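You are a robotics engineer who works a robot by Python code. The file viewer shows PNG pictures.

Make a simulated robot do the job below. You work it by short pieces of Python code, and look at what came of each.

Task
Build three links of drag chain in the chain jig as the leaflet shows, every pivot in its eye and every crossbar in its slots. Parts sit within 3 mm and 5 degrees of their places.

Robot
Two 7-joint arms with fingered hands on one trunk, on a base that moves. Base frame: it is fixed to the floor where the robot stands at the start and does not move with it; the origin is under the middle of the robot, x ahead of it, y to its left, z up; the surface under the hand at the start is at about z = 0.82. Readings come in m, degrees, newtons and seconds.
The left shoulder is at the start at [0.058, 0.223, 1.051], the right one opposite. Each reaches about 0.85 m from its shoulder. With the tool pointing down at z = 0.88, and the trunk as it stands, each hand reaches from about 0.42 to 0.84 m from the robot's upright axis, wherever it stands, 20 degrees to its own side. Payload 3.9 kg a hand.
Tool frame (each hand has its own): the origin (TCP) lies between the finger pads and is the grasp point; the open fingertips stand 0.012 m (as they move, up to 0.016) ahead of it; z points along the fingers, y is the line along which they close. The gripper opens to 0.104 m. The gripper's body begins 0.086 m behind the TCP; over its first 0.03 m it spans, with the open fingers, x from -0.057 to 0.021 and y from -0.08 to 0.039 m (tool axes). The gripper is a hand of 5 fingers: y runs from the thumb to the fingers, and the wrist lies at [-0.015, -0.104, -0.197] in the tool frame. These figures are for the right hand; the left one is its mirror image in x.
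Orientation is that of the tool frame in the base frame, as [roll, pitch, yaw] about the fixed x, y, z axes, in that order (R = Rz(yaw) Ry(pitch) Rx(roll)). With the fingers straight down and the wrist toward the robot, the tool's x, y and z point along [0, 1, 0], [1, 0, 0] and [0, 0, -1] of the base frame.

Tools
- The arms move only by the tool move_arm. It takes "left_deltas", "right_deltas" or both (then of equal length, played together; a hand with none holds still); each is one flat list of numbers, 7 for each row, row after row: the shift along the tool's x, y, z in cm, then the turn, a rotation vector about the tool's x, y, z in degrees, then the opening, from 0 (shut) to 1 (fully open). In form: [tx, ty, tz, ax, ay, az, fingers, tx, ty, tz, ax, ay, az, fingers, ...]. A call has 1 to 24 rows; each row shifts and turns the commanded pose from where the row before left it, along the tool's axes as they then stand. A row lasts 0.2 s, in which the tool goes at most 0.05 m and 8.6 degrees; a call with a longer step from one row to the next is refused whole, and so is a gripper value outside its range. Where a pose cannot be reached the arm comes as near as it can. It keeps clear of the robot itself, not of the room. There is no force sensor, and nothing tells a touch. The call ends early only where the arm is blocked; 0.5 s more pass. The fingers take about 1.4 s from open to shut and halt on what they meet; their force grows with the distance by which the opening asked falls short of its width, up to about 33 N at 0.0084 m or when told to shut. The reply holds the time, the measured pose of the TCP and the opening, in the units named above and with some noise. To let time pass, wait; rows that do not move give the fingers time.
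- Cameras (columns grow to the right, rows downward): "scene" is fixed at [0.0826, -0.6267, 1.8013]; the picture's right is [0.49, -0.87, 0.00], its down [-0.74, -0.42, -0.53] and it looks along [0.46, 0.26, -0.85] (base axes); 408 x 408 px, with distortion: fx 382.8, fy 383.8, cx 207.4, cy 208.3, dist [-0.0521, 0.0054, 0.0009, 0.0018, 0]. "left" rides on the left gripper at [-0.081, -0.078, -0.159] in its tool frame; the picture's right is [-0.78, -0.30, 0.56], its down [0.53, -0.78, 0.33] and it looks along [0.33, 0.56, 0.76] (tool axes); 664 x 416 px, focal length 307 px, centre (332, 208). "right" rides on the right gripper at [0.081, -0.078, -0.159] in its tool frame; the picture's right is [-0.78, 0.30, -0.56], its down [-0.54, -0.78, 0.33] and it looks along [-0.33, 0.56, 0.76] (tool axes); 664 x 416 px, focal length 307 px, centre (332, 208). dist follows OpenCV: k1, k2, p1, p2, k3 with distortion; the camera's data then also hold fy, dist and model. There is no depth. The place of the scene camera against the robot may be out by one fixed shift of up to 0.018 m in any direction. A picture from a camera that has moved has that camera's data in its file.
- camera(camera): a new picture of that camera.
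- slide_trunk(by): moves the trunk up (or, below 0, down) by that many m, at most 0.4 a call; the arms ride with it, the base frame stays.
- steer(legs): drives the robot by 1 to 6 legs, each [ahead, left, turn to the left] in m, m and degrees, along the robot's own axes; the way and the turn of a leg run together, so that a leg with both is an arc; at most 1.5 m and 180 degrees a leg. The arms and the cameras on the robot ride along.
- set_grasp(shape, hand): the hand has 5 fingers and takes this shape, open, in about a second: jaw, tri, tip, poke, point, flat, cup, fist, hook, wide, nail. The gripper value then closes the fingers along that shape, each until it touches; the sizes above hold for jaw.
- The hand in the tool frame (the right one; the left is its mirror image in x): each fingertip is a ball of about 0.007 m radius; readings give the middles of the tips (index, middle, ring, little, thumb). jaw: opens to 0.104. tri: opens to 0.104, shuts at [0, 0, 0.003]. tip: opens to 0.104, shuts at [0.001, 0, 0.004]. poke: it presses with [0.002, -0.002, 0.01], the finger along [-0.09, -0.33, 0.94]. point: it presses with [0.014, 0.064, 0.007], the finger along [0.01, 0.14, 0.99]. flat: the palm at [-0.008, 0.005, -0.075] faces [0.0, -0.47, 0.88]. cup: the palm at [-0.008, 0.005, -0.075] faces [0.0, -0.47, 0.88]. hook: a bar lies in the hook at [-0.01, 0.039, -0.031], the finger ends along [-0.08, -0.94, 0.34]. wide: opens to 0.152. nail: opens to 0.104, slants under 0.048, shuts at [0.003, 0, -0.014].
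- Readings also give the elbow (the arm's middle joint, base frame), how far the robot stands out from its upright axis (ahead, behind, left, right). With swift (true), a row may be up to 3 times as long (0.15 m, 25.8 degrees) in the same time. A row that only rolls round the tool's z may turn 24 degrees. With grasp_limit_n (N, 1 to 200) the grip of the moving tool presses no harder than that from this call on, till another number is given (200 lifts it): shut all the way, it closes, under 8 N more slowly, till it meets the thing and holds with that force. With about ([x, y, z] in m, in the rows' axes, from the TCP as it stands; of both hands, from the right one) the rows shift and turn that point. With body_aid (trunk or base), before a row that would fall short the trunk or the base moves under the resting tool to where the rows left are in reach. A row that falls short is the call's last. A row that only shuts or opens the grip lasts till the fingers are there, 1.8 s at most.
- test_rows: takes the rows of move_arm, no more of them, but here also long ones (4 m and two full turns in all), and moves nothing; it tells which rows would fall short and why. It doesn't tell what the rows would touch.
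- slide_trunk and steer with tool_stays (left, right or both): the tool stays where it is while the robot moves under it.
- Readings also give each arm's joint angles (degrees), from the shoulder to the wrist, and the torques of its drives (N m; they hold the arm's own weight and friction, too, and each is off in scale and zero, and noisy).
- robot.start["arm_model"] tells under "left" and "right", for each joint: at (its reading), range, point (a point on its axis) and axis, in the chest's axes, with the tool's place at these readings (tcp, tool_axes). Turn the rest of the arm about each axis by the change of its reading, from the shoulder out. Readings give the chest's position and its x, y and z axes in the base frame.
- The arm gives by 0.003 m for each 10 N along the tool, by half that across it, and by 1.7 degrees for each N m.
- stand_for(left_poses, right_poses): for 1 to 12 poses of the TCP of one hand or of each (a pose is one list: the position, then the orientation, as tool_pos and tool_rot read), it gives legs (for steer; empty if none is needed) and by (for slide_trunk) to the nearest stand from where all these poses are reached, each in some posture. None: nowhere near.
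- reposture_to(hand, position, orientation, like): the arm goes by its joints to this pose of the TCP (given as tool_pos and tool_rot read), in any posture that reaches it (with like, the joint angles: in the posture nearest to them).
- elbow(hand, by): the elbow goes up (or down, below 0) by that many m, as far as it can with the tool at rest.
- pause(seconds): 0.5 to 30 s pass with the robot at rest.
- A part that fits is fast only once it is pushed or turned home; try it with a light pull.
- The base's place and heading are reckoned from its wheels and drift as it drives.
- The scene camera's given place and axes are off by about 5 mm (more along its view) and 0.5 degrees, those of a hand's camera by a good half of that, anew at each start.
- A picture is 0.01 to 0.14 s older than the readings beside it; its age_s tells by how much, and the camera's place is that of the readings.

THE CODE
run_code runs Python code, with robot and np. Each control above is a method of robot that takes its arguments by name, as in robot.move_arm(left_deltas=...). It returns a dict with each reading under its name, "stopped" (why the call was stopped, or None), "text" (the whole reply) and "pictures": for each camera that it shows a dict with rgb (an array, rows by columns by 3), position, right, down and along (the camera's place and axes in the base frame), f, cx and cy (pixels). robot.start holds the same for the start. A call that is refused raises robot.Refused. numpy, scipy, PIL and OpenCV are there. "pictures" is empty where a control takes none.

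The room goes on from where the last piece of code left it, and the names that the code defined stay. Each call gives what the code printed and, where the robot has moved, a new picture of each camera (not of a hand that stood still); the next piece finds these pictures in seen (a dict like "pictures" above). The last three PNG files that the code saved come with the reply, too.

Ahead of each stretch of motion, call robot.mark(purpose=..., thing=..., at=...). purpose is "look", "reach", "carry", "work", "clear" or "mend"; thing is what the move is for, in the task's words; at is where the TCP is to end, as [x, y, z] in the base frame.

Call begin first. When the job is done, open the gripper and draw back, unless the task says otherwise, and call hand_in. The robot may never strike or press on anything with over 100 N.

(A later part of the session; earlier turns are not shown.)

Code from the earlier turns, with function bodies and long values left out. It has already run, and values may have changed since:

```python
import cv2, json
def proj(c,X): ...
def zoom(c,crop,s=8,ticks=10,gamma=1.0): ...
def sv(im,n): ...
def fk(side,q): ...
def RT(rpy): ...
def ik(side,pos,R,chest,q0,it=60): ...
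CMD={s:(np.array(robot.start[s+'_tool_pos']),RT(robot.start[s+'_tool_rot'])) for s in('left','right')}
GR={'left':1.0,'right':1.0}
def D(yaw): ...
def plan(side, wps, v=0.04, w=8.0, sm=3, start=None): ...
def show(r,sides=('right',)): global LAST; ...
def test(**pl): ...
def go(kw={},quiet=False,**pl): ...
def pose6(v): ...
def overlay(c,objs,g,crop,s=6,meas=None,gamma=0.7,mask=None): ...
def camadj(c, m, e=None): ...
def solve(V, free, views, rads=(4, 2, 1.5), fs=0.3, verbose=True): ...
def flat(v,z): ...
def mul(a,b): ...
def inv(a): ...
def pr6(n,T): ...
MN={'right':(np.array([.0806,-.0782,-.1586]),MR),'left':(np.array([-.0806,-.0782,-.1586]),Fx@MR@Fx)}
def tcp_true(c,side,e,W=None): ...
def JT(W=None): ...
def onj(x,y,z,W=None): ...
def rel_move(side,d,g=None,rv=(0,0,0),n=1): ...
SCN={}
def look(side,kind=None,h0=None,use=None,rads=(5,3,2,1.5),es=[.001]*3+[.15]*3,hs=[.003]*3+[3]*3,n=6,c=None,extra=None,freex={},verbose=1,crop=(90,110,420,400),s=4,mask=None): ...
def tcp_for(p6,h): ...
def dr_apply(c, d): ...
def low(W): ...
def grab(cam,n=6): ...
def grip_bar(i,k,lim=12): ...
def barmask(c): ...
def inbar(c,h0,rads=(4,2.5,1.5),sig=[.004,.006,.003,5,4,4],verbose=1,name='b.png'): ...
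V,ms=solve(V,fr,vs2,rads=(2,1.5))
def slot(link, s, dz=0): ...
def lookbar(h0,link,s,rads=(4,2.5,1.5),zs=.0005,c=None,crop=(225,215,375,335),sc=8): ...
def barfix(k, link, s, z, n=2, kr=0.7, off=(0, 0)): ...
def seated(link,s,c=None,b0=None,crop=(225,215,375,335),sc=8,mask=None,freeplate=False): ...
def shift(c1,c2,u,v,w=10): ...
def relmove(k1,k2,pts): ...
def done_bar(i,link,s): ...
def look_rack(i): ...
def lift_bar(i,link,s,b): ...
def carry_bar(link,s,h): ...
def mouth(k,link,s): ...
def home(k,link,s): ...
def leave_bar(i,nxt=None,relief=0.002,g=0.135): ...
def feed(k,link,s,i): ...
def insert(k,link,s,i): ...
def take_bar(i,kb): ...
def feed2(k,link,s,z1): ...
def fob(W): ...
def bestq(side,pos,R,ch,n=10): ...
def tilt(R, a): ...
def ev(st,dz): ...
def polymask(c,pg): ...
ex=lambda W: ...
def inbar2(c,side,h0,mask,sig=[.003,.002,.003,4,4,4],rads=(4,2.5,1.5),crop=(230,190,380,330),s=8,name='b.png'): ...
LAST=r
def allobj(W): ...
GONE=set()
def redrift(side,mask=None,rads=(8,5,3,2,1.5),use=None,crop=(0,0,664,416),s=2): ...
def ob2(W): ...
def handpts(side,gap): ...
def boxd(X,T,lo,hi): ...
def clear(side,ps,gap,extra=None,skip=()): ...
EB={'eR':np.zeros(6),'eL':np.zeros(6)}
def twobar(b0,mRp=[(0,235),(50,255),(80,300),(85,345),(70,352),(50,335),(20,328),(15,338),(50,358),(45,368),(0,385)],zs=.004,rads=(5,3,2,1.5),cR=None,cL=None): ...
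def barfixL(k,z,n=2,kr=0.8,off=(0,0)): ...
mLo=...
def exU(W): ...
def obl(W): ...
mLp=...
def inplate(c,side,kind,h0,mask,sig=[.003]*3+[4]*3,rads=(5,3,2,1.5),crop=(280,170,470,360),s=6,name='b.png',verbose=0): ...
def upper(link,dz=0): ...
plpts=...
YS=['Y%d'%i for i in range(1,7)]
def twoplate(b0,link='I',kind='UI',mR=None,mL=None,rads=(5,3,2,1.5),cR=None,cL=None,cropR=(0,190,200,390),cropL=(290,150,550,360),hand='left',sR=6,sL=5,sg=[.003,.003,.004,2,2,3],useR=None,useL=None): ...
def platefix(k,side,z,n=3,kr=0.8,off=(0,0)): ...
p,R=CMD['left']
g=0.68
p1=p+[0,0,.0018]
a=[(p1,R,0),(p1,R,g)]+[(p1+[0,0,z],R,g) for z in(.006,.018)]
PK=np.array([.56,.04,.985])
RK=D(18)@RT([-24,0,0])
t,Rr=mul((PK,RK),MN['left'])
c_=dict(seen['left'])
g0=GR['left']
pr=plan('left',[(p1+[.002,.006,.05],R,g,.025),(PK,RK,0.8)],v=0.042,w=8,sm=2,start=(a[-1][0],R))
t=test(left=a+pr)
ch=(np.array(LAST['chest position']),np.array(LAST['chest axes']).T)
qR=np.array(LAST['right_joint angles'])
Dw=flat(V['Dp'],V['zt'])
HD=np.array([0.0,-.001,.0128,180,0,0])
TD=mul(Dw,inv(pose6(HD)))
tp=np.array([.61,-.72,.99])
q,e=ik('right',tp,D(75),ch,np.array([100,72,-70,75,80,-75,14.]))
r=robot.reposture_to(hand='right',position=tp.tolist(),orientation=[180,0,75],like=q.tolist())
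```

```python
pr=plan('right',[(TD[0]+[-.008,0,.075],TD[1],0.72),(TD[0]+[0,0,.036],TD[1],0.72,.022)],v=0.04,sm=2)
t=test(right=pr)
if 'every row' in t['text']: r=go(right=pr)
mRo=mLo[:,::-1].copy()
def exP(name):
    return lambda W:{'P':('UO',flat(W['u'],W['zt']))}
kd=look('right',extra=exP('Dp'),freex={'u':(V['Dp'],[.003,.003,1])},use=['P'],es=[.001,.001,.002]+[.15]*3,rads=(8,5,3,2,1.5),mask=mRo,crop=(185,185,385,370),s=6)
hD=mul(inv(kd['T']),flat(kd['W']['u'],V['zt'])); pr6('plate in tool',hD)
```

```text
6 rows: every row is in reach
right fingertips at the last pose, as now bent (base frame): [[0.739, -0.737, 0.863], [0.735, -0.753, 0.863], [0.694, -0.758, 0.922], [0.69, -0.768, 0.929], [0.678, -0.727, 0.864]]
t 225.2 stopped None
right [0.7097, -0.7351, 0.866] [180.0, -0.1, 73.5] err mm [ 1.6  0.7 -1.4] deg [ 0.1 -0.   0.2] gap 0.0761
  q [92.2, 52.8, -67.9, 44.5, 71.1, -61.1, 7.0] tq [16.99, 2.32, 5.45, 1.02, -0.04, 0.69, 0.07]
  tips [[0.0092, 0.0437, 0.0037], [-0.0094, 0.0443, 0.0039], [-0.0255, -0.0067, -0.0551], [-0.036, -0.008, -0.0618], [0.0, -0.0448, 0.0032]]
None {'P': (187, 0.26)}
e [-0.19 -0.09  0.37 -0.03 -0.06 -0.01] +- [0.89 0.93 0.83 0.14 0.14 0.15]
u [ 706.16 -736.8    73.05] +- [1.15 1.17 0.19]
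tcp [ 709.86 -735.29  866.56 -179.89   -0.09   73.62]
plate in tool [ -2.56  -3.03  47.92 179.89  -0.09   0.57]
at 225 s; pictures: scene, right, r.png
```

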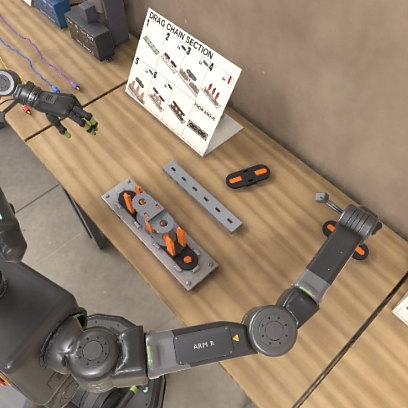

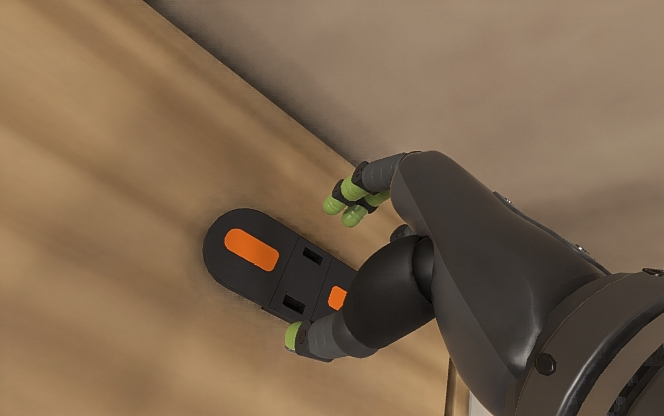

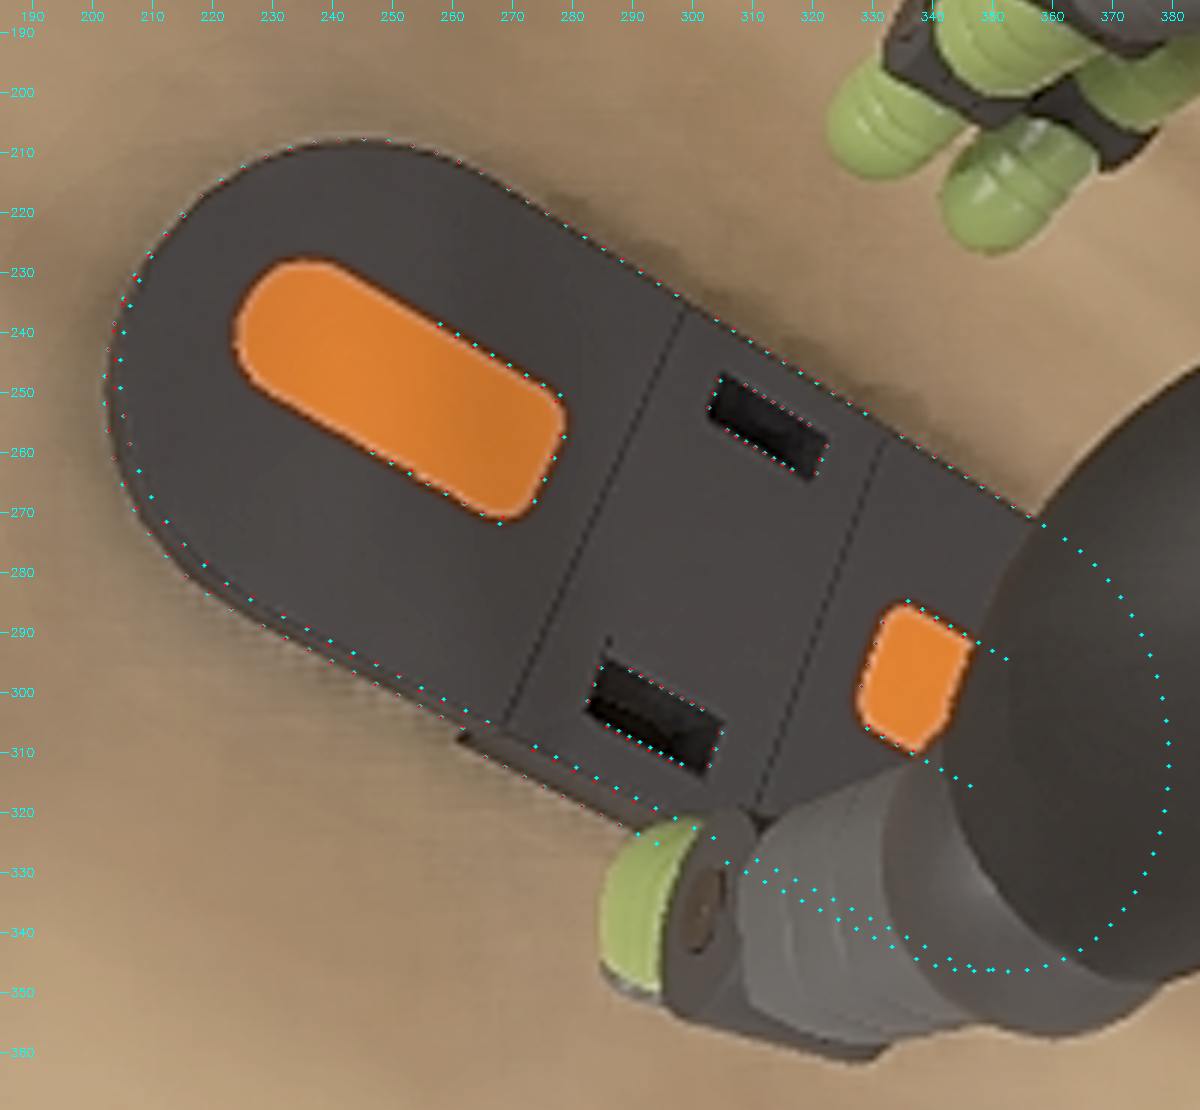

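```python
p,R=CMD['right']; d=hD[0]-np.array([0,-.0008,.0128]); R2=R@RT([0,0,0.55])
a=[(p+R@(d*[fl,fl,f]),R2,g) for f,fl,g in((.3,.6,.72),(.6,1,.72),(.82,1,.70),(.95,1,.68),(1,1,.68))]
r=go(right=a)
kd=look('right',extra=exP('Dp'),freex={'u':(kd['W']['u'],[.002,.002,.5])},use=['P'],es=[.001,.001,.002]+[.15]*3,rads=(6,4,2.5,1.5),mask=mRo,crop=(195,170,395,360),s=6)
hD=mul(inv(kd['T']),flat(kd['W']['u'],V['zt'])); pr6('plate in tool',hD)
```

```text
t 226.5 stopped None
right [0.7057, -0.7372, 0.8331] [-179.9, -0.1, 73.0] err mm [-1.2 -0.1  1.7] deg [ 0.  -0.  -0.1] gap 0.0732
  q [87.8, 53.7, -67.4, 46.0, 70.9, -57.7, 8.6] tq [15.97, 3.91, 5.69, 0.81, -0.02, 0.81, 0.04]
  tips [[0.0082, 0.0429, 0.0039], [-0.0094, 0.0428, 0.0036], [-0.0255, -0.0067, -0.0551], [-0.036, -0.008, -0.0618], [0.0002, -0.0428, 0.0032]]
None {'P': (167, 0.23)}
e [-0.01  0.05 -0.05 -0.01 -0.02  0.  ] +- [0.83 0.88 0.75 0.14 0.14 0.14]
u [ 706.37 -736.79   73.03] +- [1.03 1.05 0.19]
tcp [ 706.26 -736.22  833.03 -179.71   -0.14   73.19]
plate in tool [ -0.55   0.35  14.39 179.71  -0.14   0.15]
at 227 s; pictures: scene, right, r.png
```

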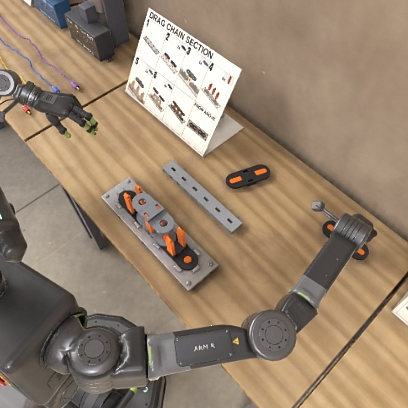

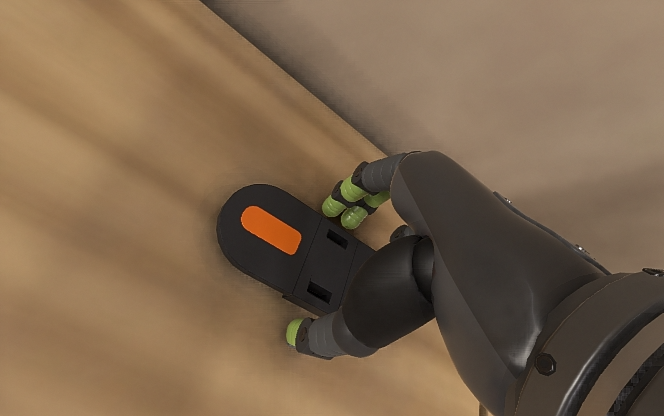

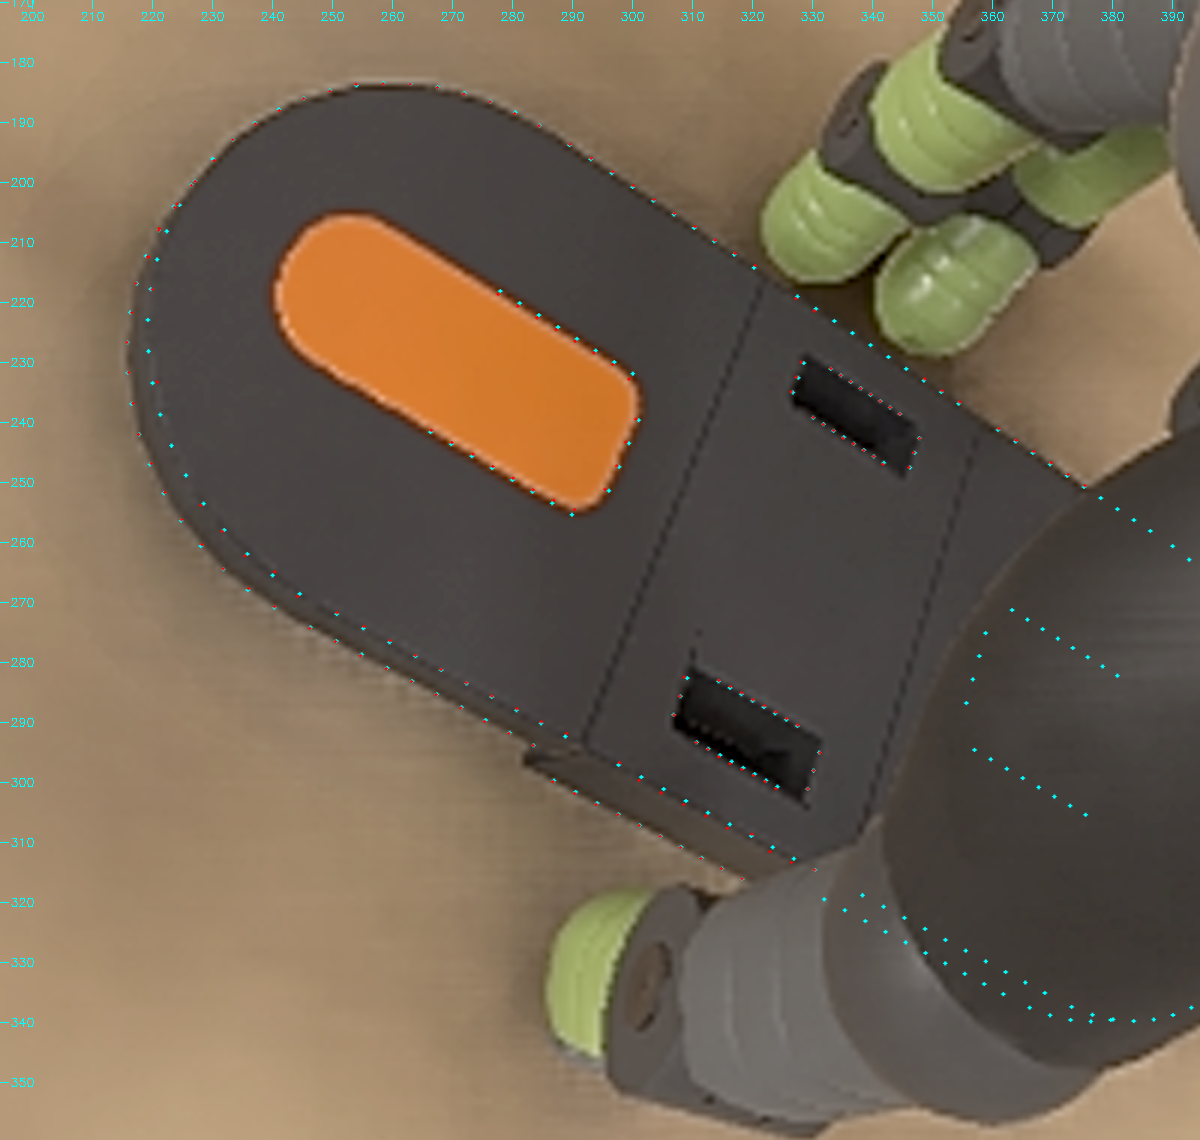

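```python
a=rel_move('right',[-.0003,.0005,.0023],0.64,n=1); p,R=a[-1][:2]
r=go(right=a+[(p,R,0),(p,R,0)],kw=dict(grasp_limit_n=8))
robot.mark(purpose='carry',thing='upper outer plate (first)',at=[.445,-.341,.926])
r=go(right=[(p+[0,0,z],R,0) for z in(.003,.009,.018,.03)])
mRp=mLp[:,::-1].copy()
hD=inplate(grab('right',8),'right','UO',[0,-.001,.013,180,0,0],mRp,crop=(195,170,395,360),verbose=1)
```

```text
t 228.0 stopped None
right [0.7059, -0.739, 0.8322] [-180.0, -0.1, 73.0] err mm [-0.7 -2.4  1.5] deg [-0.1 -0.3 -0.2] gap 0.0541
  q [87.8, 53.5, -67.3, 45.4, 71.0, -57.4, 8.2] tq [14.58, 2.77, 4.49, 0.61, -0.02, 0.17, 0.06]
  tips [[0.0091, 0.0313, 0.0037], [-0.0093, 0.0317, 0.0045], [-0.0255, -0.0067, -0.0551], [-0.036, -0.008, -0.0618], [-0.0003, -0.0377, 0.0032]]
t 229.4 stopped None
right [0.7052, -0.7391, 0.8605] [-179.8, -0.1, 73.0] err mm [-1.4 -2.5 -0.2] deg [-0.1 -0.1 -0.2] gap 0.0508
  q [90.8, 53.4, -66.6, 45.4, 70.1, -61.0, 7.8] tq [17.23, 2.64, 6.14, 1.53, -0.01, 0.74, 0.05]
  tips [[0.0078, 0.0301, 0.0042], [-0.0083, 0.0296, 0.0039], [-0.0252, -0.0061, -0.0643], [-0.0368, -0.0062, -0.0699], [0.0001, -0.0361, 0.0027]]
None {'H': (153, 0.21)}
H [  0.84  -2.64  13.86 179.38   1.59  -0.12] +- [0.13 0.2  0.3  0.32 0.46 0.26]
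in hand [  0.84  -2.64  13.86 179.38   1.59  -0.12]
at 229 s; pictures: scene, right, b.png
```

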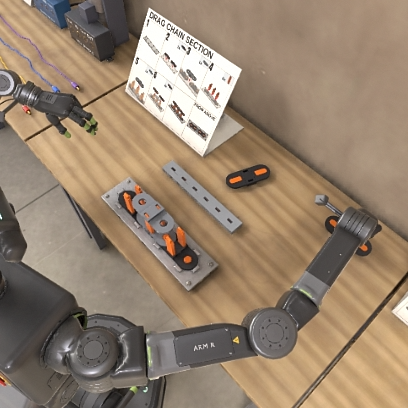

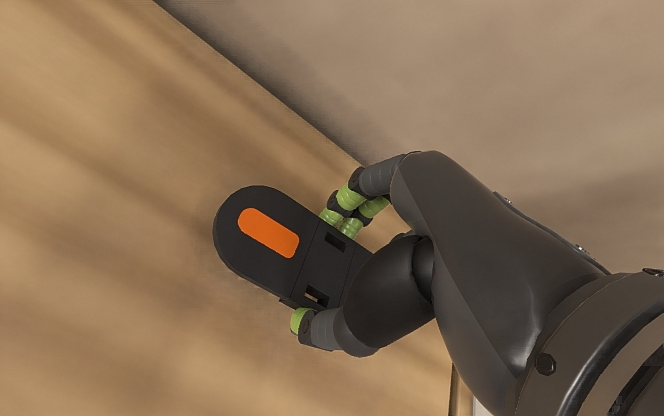

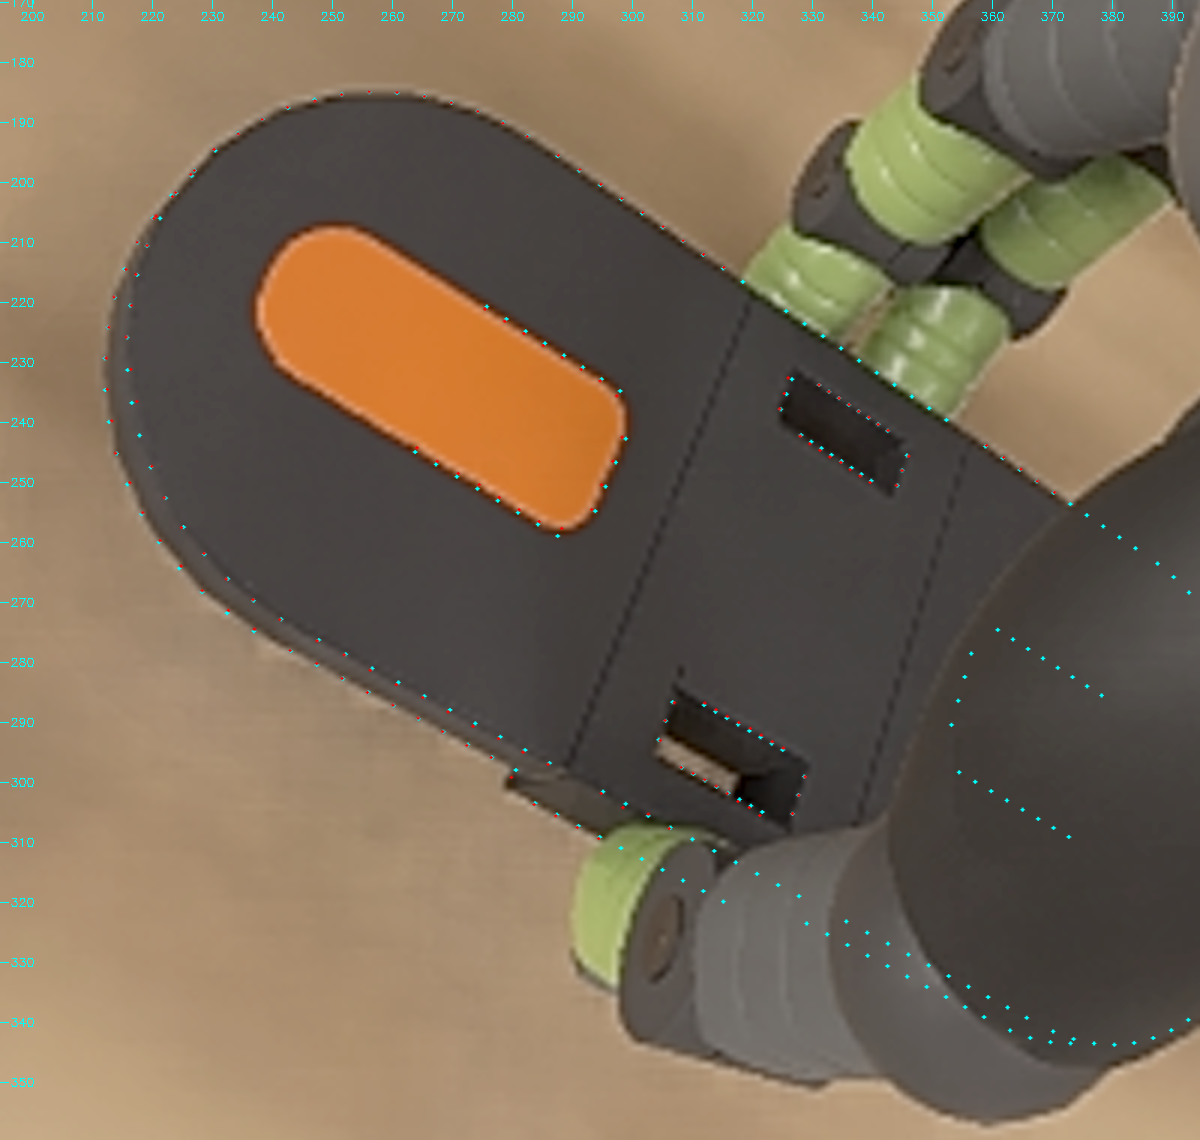

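```python
GONE.add('Dp')
t_,R_=tcp_for(upper('B',.0115+.010),hD); pr6('goal',(t_,R_)); p,R=CMD['right']; Jr=JT()[1]
w=[(np.array([.60,-.63,.915]),R,0),(t_+Jr@[-.125,-.035,.013],R_,0),(t_+Jr@[-.02,-.004,.011],R_,0),(t_+[0,0,.005],R_,0,.014),(t_,R_,0,.008)]
pr=plan('right',w,v=0.026,w=5.8)
print(clear('right',pr,.056,plpts)); t=test(right=pr)
if 'every row' in t['text']: r=go(right=pr)
```

```text
goal [ 447.58 -342.47  948.38 -179.39    1.59   72.89]
[(314, 'Y6'), (301, 'Y6'), (282, 'Y6'), (264, 'Y6'), (247, 'Y6'), (232, 'Y6'), (217, 'Y6'), (203, 'Y6'), (190, 'Y6'), (179, 'Y6'), (160, 'Y6'), (137, 'Y6'), (114, 'Y6'), (94, 'Y6'), (74, 'Y6'), (54, 'Y6'), (34, 'Y6'), (21, 'Y6'), (20, 'Y6'), (20, 'Y6'), (19, 'Y5'), (16, 'Y5'), (12, 'Y6'), (10, 'Y6')]
24 rows: every row is in reach
right fingertips at the last pose, as now bent (base frame): [[0.479, -0.343, 0.941], [0.474, -0.359, 0.941], [0.436, -0.362, 1.011], [0.432, -0.373, 1.016], [0.414, -0.331, 0.943]]
t 235.4 stopped None
right [0.4485, -0.342, 0.9437] [-179.5, 1.6, 72.7] err mm [ 0.9  0.5 -4.7] deg [-0.  -0.1 -0.2] gap 0.0507
  q [119.3, 46.8, -87.3, 135.8, 76.0, -102.9, 101.6] tq [11.52, -0.31, 5.94, -2.39, -0.79, -0.19, 0.08]
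  tips [[0.0078, 0.0301, 0.0042], [-0.0083, 0.0296, 0.0039], [-0.0257, -0.0037, -0.0662], [-0.0364, -0.0066, -0.0709], [0.0001, -0.0361, 0.0027]]
at 235 s; pictures: scene, right
```

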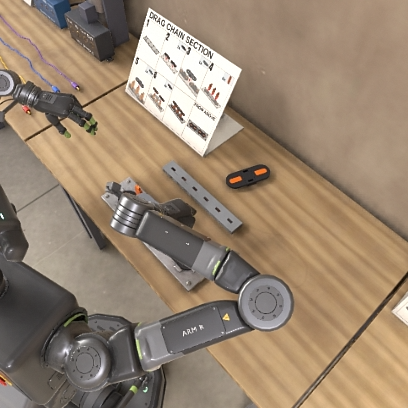

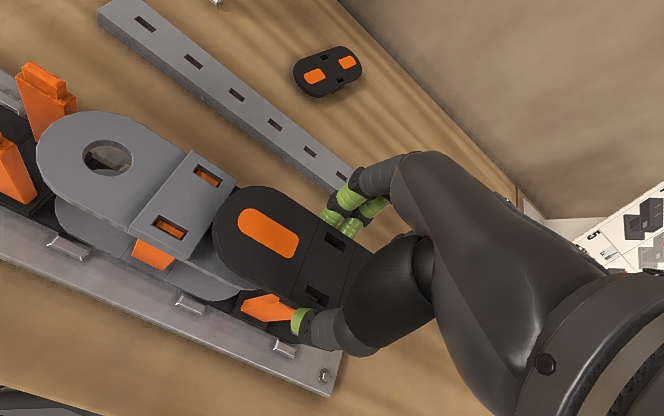

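```python
EB['uu']=np.zeros(6)
def twoplate2(b0,link,mR,mL,rads=(5,3,2,1.5),cR=None,cL=None,cropR=(120,130,380,350),cropL=(420,0,560,150),sR=5,sL=8,sg=[.003,.003,.004,2,2,3],useL=None,verbose=1):
    cR=cR or grab('right',8); cL=cL or grab('left',8); Ts=mul(JT(),pose6(upper(link)))
    W=dict(V); W['x']=np.array(b0,float); W['eR']=EB['eR'].copy(); W['eL']=EB['eL'].copy(); W['uu']=EB['uu'].copy()
    def ob(W):
        o=allobj(W); o['H']=('UO',mul(Ts,pose6(W['x']))); o['UU']=('UI',mul(o['UU'][1],pose6(W['uu']))); return o
    base=['A','B','I','H','K']+YS+[n for n in('UU','UA','UB') if n in SCN]+[n for n in('C',) if n not in GONE]
    vs=[dict(cam=lambda W:camadj(cR,W['mright'],W['eR']),objs=ob,mask=mR,use=base),dict(cam=lambda W:camadj(cL,W['mleft'],W['eL']),objs=ob,mask=mL,use=useL or base)]
    W,ms=solve(W,{'x':(W['x'],sg),'uu':(W['uu'],[.001,.001,.0003,.5,.5,1]),'eR':(W['eR'],[.002]*3+[.15]*3),'eL':(W['eL'],[.002]*3+[.15]*3)},vs,rads,verbose=verbose)
    EB['eR']=W['eR'];EB['eL']=W['eL'];EB['uu']=W['uu']; T_=tcp_true(cR,'right',W['eR']); rel=pose6(W['x'])
    H=mul(inv(T_),mul(Ts,rel)); pr6('tcp',T_); pr6('in hand',H); o=ob(W); sx=1 if link=='B' else -1
    print('slots off the tongues (far, near), z over their tops',[np.round(1000*(rel[0]+rel[1]@[0,s*.019,0]-[0,s*.019,V['xth']]),2) for s in(-1,1)])
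    pin=mul(inv(o['UU'][1]),mul(o['H'][1],(np.array([sx*.045,0,0]),np.eye(3))))[0]-[-sx*.045,0,0]; print('pin off the eye',np.round(1000*pin,2))
    sv(overlay(vs[0]['cam'](W),o,W,cropR,sR,ms[0]),'r.png'); sv(overlay(vs[1]['cam'](W),o,W,cropL,sL,ms[1]),'l.png')
    CMD['right']=T_
    return dict(cR=cR,cL=cL,T=T_,H=H,rel=rel,x=W['x'],W=W,Ts=Ts,pin=pin)
cL=grab('left',8); sv(zoom(cL,(400,0,600,260),5)[0],'l0.png')
```

```text
at 235 s; pictures: l0.png
```

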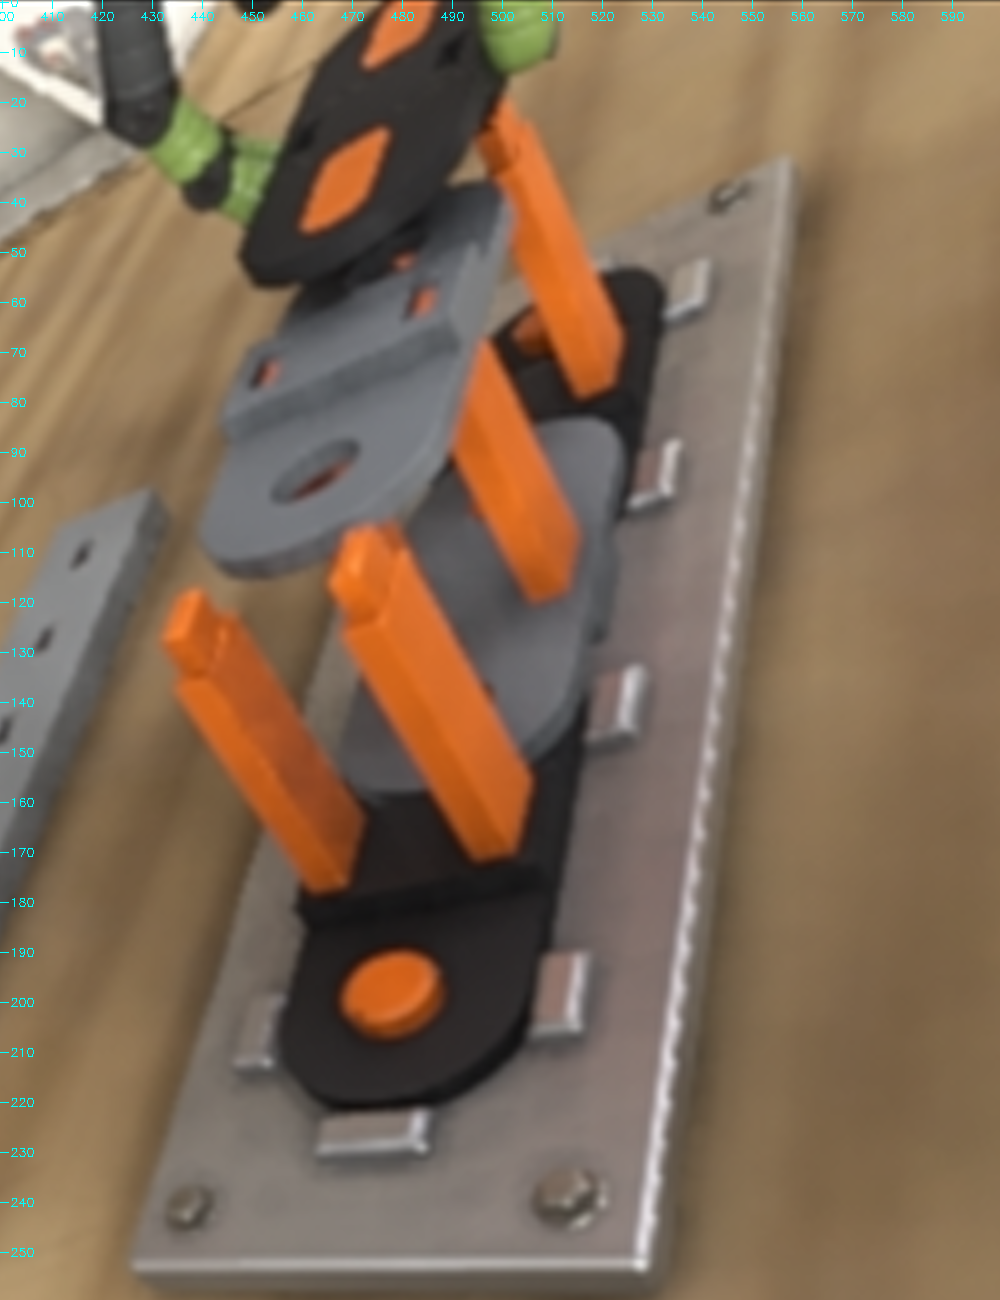

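```python
mL=mLo.copy(); cv2.fillPoly(mL,[np.array([(415,0),(466,0),(460,30),(450,50),(425,40)],np.int32),np.array([(492,0),(520,0),(515,18),(495,18)],np.int32)],1); mL[300:,:400]=1
EB['eR']=np.array([0,0,.001,0,0,0.]); EB['eL']=np.array([0,0,.002,0,0,0.])
kp=twoplate2([0,0,.018,0,0,0],'B',mRp,mL,rads=(7,5,3,2,1.5))
```

```text
None {'A': (42, 0.41), 'B': (65, 0.28), 'I': (99, 0.21), 'Y1': (60, 0.24), 'Y2': (59, 0.74), 'Y4': (36, 0.29), 'Y5': (61, 0.28), 'UU': (221, 0.26), 'K': (122, 0.37), 'C': (260, 0.55), 'H': (151, 0.25)}
None {'A': (144, 0.27), 'B': (91, 0.3), 'I': (135, 0.28), 'Y1': (111, 0.29), 'Y2': (103, 0.44), 'Y3': (9, 0.46), 'Y4': (58, 0.28), 'Y5': (86, 0.51), 'UU': (266, 0.31), 'K': (150, 0.44), 'C': (260, 0.47), 'H': (124, 0.23)}
x [ 2.55 -1.36 15.68  0.34 -0.21  0.59] +- [0.12 0.15 0.19 0.25 0.17 0.16]
uu [ 0.17 -0.25 -0.84  0.06  0.21  0.22] +- [0.07 0.07 0.12 0.17 0.12 0.07]
eR [-0.69 -1.78  1.44  0.05 -0.02 -0.1 ] +- [0.2  0.16 0.11 0.02 0.04 0.03]
eL [-0.62  2.69  3.52  0.17 -0.    0.02] +- [0.27 0.28 0.28 0.03 0.03 0.04]
tcp [ 449.73 -340.74  942.31 -179.37    1.59   72.98]
in hand [  1.1   -2.83  13.61 179.7    1.79  -0.63]
slots off the tongues (far, near), z over their tops [array([ 2.74, -1.36,  4.08]), array([ 2.35, -1.36,  4.31])]
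pin off the eye [ 3.03 -0.46 16.53]
at 235 s; pictures: r.png, l.png
```

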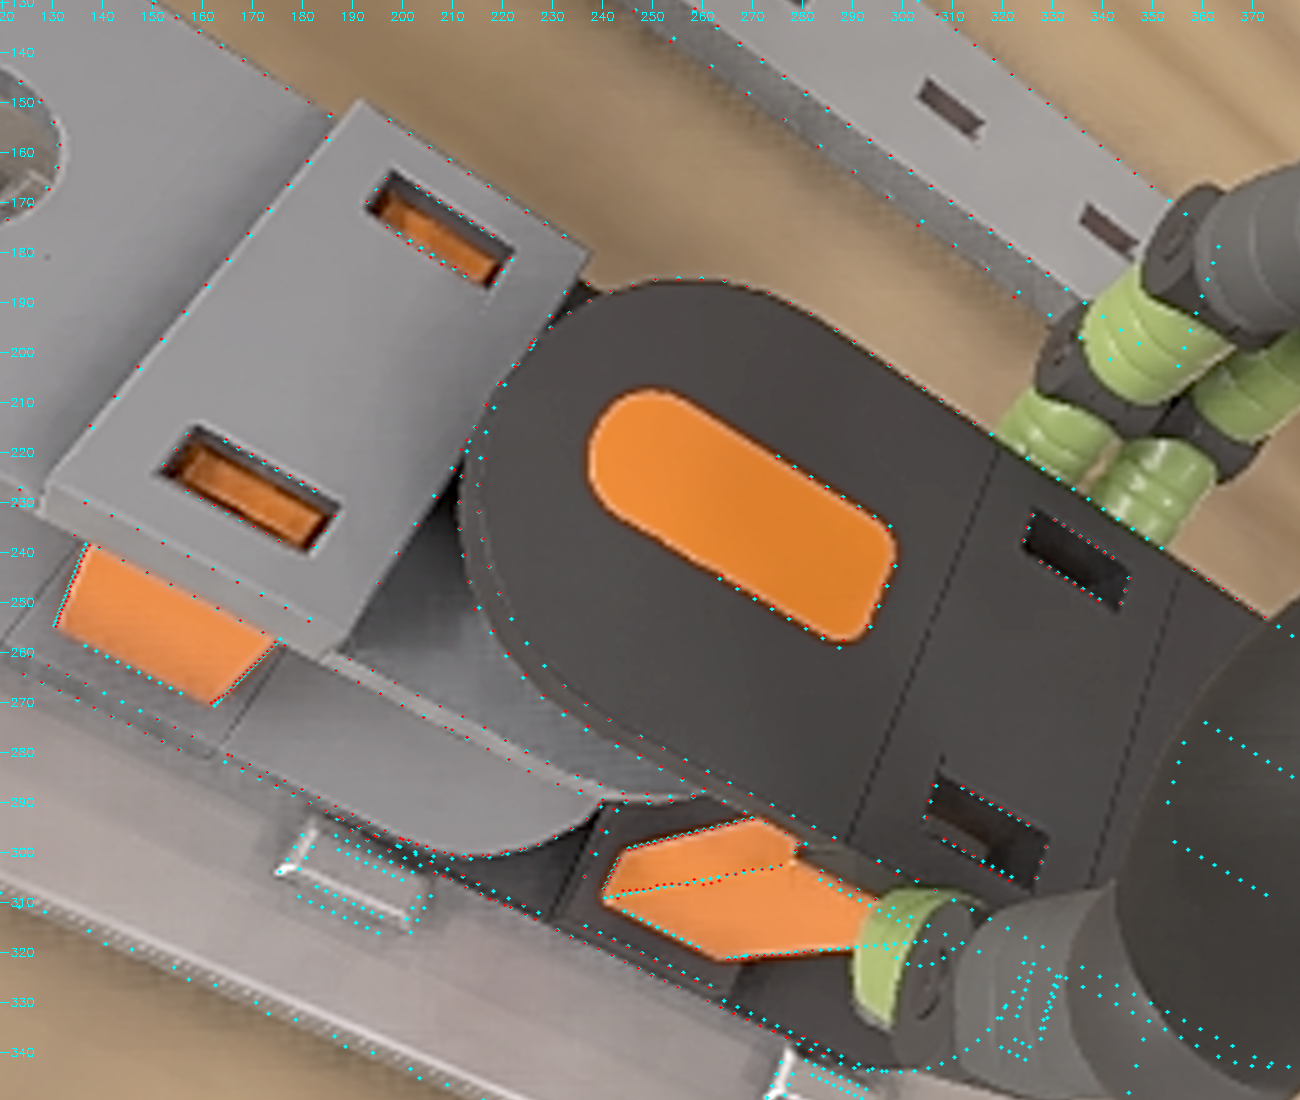

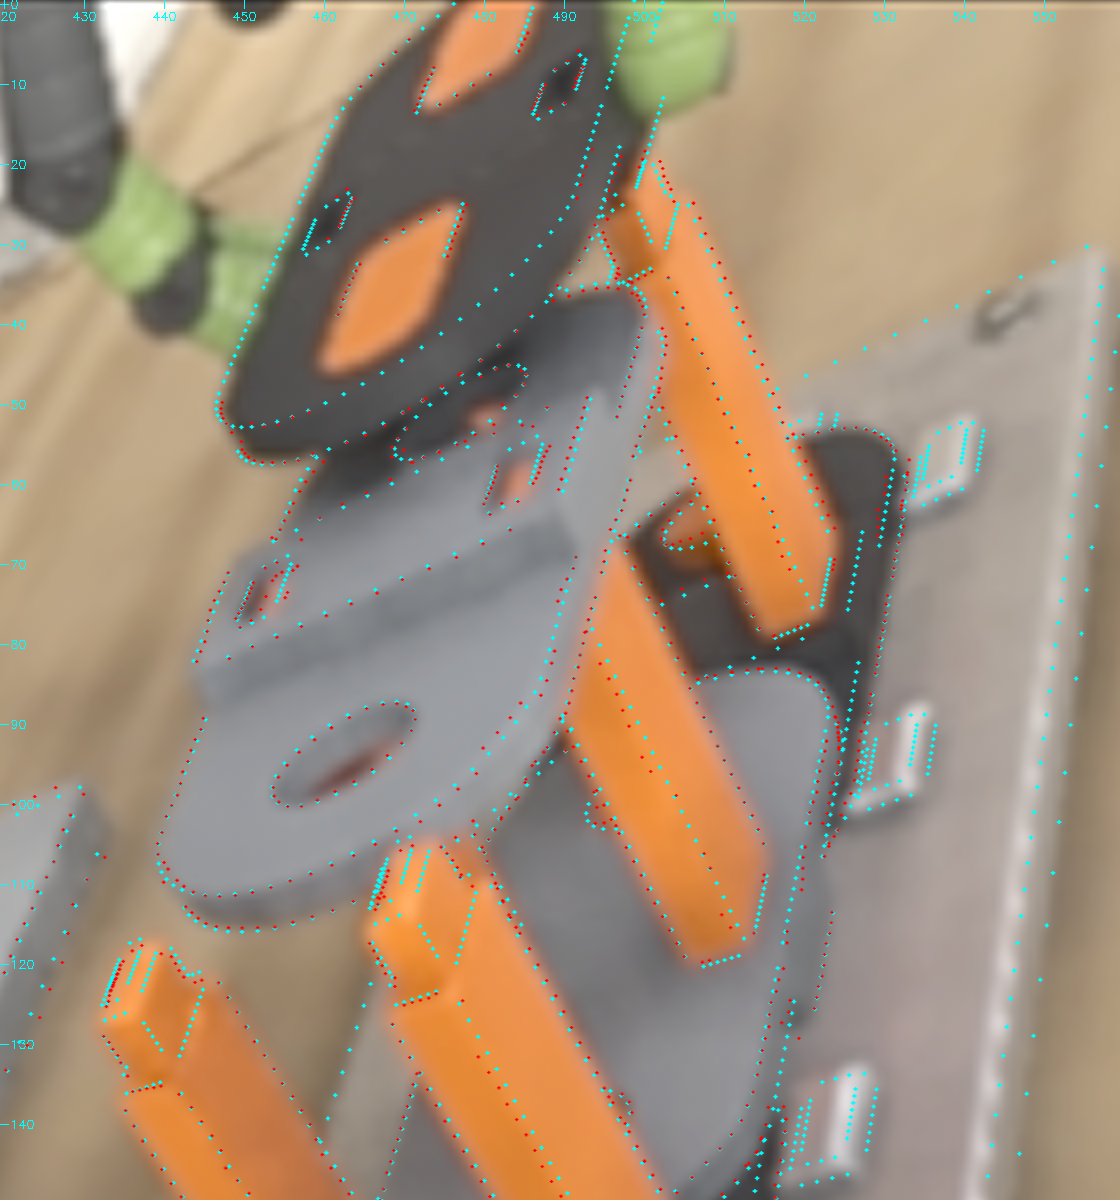

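```python
AP=np.array([-.0004,-.0002])
r=go(right=platefix(kp,'right',.0115+.0022,off=AP+0.12*(kp['x'][:2]-AP),kr=0.9))
kp=twoplate2([0,0,.0135,0,0,0],'B',mRp,mL)
```

```text
t 236.4 stopped None
right [0.4477, -0.3458, 0.944] [-179.8, 1.9, 72.2] err mm [-0.2 -2.9  3.7] deg [-0.2 -0.1 -0.2] gap 0.0494
  q [122.0, 46.8, -91.0, 136.2, 76.2, -101.3, 102.9] tq [11.39, -0.79, 6.31, -2.6, -0.82, -0.17, 0.03]
  tips [[0.0102, 0.0298, 0.0047], [-0.0091, 0.03, 0.0043], [-0.0257, -0.0037, -0.0662], [-0.0364, -0.0066, -0.0709], [0.0001, -0.0361, 0.0027]]
None {'A': (38, 0.54), 'B': (67, 0.21), 'I': (104, 0.19), 'Y1': (59, 0.45), 'Y2': (47, 1.02), 'Y4': (37, 0.31), 'Y5': (62, 0.23), 'UU': (226, 0.25), 'K': (122, 0.27), 'C': (262, 0.49), 'H': (153, 0.22)}
None {'A': (146, 0.24), 'B': (92, 0.3), 'I': (138, 0.29), 'Y1': (111, 0.3), 'Y2': (102, 0.51), 'Y3': (8, 0.49), 'Y4': (60, 0.34), 'Y5': (84, 0.53), 'UU': (261, 0.25), 'K': (152, 0.46), 'C': (257, 0.39), 'H': (112, 0.19)}
x [ 0.44 -0.33 14.55  0.65  0.74  0.43] +- [0.12 0.16 0.2  0.26 0.19 0.16]
uu [ 0.15 -0.22 -1.2   0.09  0.15  0.28] +- [0.07 0.07 0.12 0.17 0.11 0.07]
eR [-3.26 -0.5   1.65  0.08  0.   -0.07] +- [0.21 0.17 0.12 0.03 0.04 0.03]
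eL [ 0.06  3.44  3.75  0.26 -0.07  0.03] +- [0.27 0.28 0.28 0.03 0.03 0.03]
tcp [ 448.27 -342.51  941.44 -179.71    2.13   72.43]
in hand [   1.22   -3.07   13.84 -179.68    1.39   -1.01]
slots off the tongues (far, near), z over their tops [array([ 0.58, -0.32,  2.85]), array([ 0.3 , -0.33,  3.27])]
pin off the eye [ 0.96  0.46 15.05]
at 236 s; pictures: scene, r.png, l.png
```

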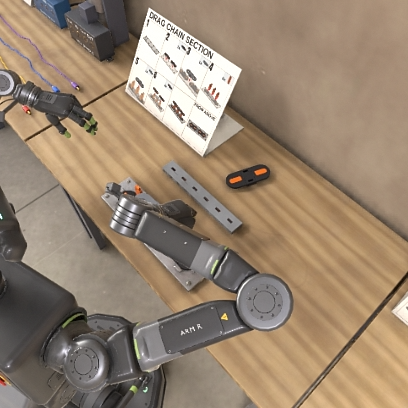

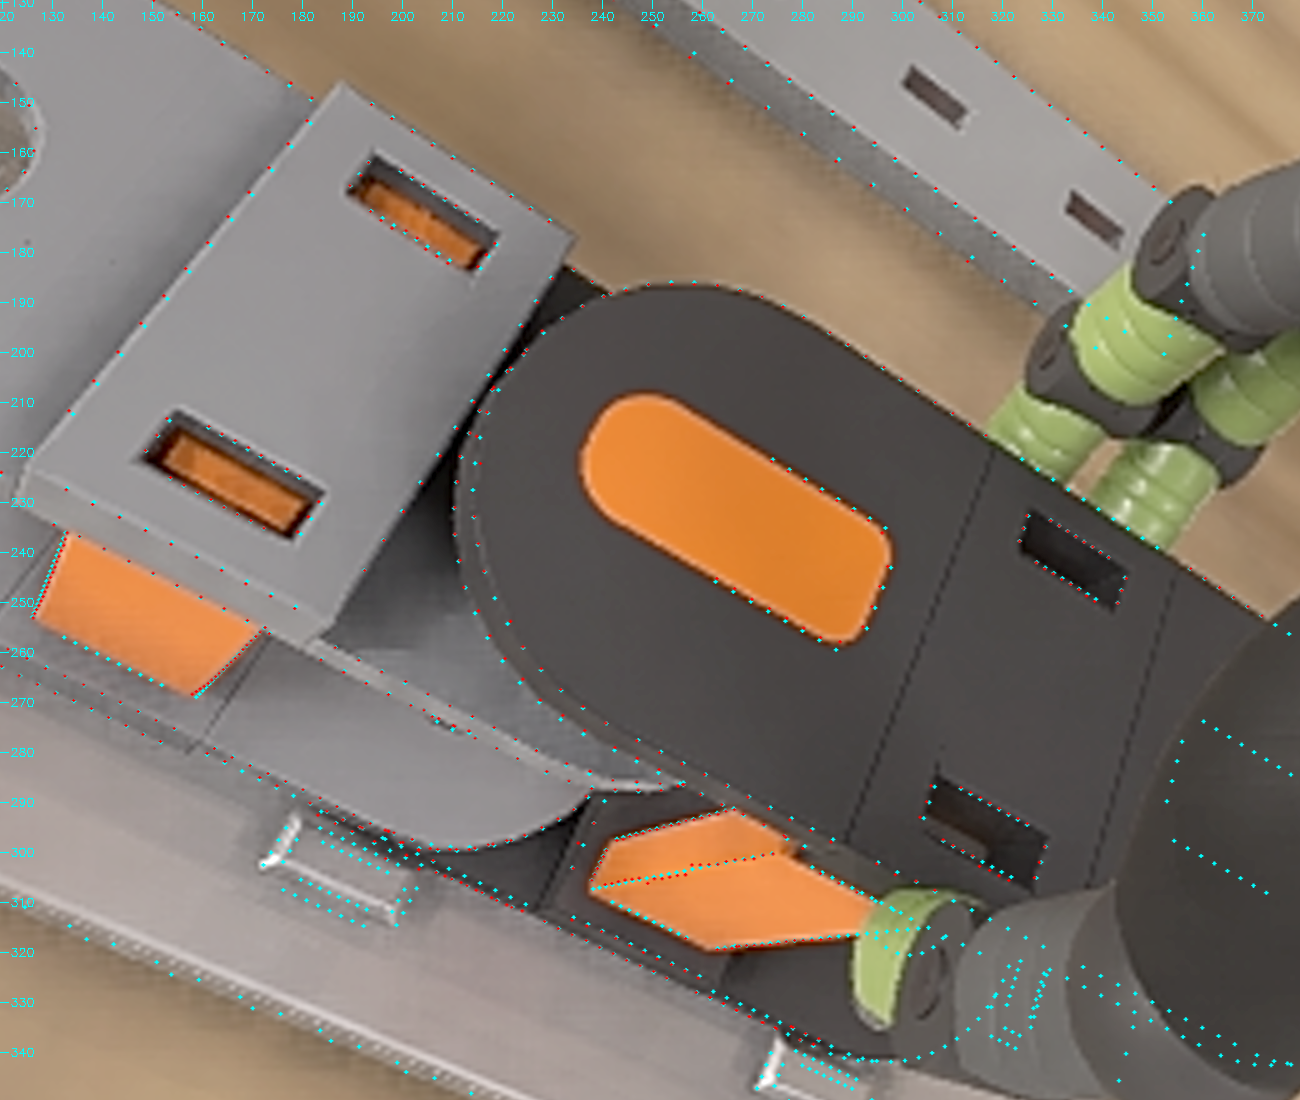

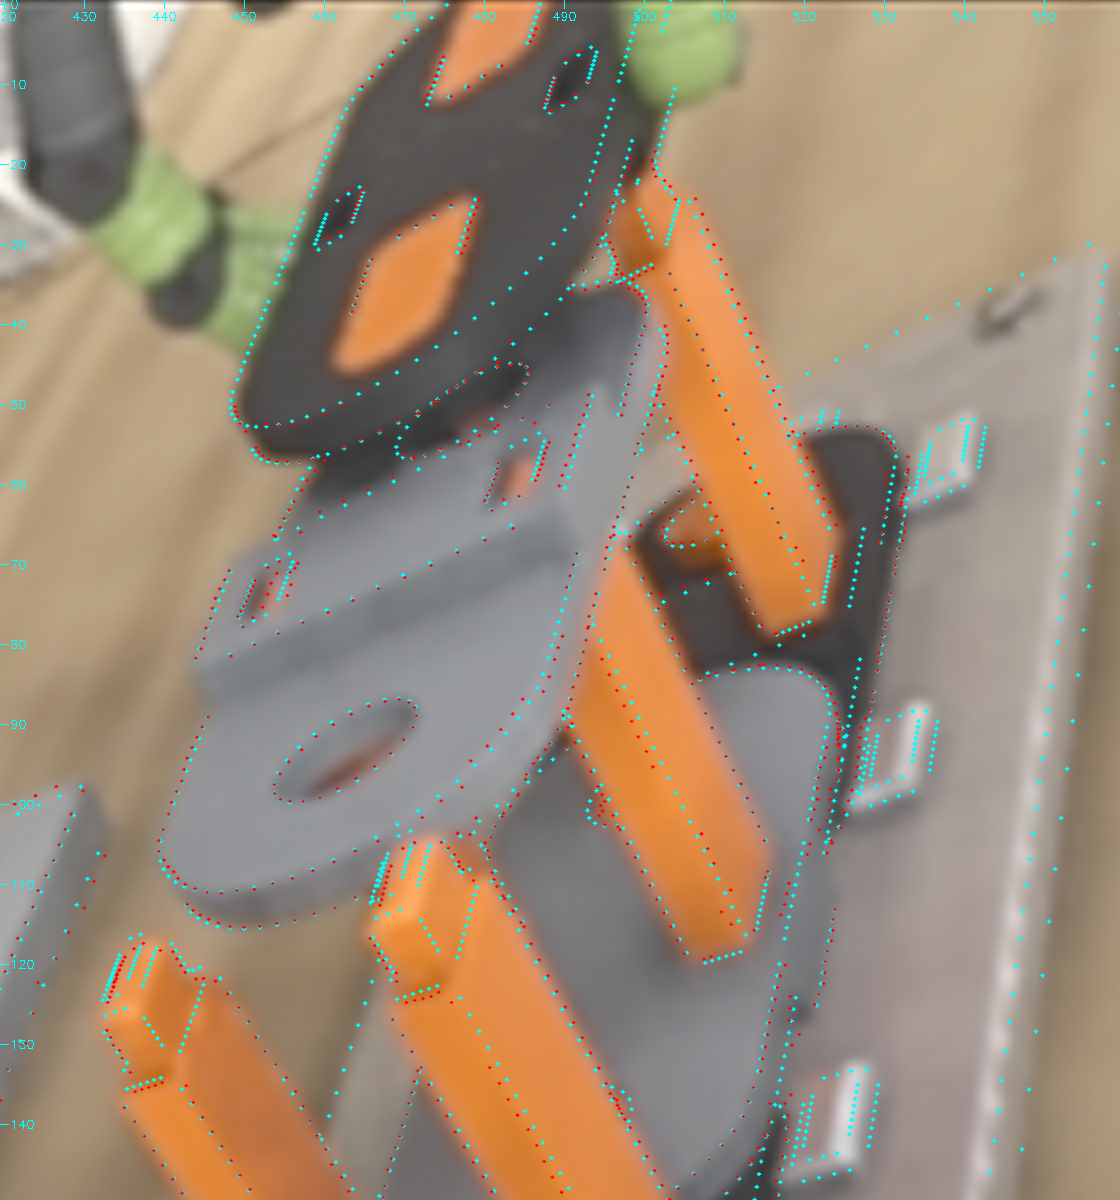

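```python
z0=kp['T'][0][2]
a=platefix(kp,'right',.0128,n=1,kr=0.5,off=(-.0003,-.0003)); p,R=a[-1][:2]; a+=[(p-[0,0,z],R,0) for z in(.002,.004,.006)]
r=go(right=a)
kp=twoplate2([0,0,.007,0,0,0],'B',mRp,mL); print('hand went down',1000*(z0-kp['T'][0][2]))
```

```text
t 237.5 stopped None
right [0.4468, -0.3445, 0.9367] [179.9, 1.8, 71.7] err mm [-1.1 -1.2  3. ] deg [-0.1 -0.1 -0.5] gap 0.0501
  q [121.0, 46.8, -91.6, 136.9, 74.8, -101.2, 104.2] tq [11.63, -0.61, 5.9, -2.45, -0.84, -0.26, 0.14]
  tips [[0.0094, 0.0303, 0.0045], [-0.0091, 0.03, 0.0043], [-0.0257, -0.0037, -0.0662], [-0.0364, -0.0066, -0.0709], [0.0007, -0.0375, 0.0027]]
None {'A': (37, 0.34), 'B': (63, 0.25), 'I': (107, 0.23), 'Y1': (46, 0.54), 'Y2': (41, 0.78), 'Y4': (36, 0.27), 'Y5': (57, 0.23), 'UU': (224, 0.24), 'K': (120, 0.82), 'C': (259, 0.26), 'H': (152, 0.25)}
None {'A': (146, 0.33), 'B': (89, 0.3), 'I': (133, 0.24), 'Y1': (111, 0.39), 'Y2': (104, 0.5), 'Y3': (8, 0.33), 'Y4': (59, 0.27), 'Y5': (73, 0.47), 'UU': (239, 0.31), 'K': (150, 0.47), 'C': (258, 0.41), 'H': (166, 0.27)}
x [ 0.59  0.53  7.63 -0.32  1.12 -1.75] +- [0.11 0.15 0.2  0.25 0.18 0.16]
uu [ 0.2   0.26 -1.14 -0.03  0.52  0.07] +- [0.07 0.08 0.13 0.17 0.13 0.07]
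eR [-3.5   1.06  1.36  0.19  0.29  0.03] +- [0.19 0.17 0.11 0.03 0.04 0.03]
eL [ 0.69  3.46  3.93  0.29 -0.14  0.06] +- [0.27 0.29 0.29 0.03 0.03 0.04]
tcp [ 447.29 -342.55  934.6   179.62    1.9    71.81]
in hand [   1.61   -3.18   13.88 -179.91    0.77    0.56]
slots off the tongues (far, near), z over their tops [array([ 0.02,  0.54, -3.75]), array([ 1.17,  0.53, -3.96])]
pin off the eye [ 1.02 -1.06  7.5 ]
hand went down 6.8308772223539815
at 237 s; pictures: scene, right, r.png, l.png
```

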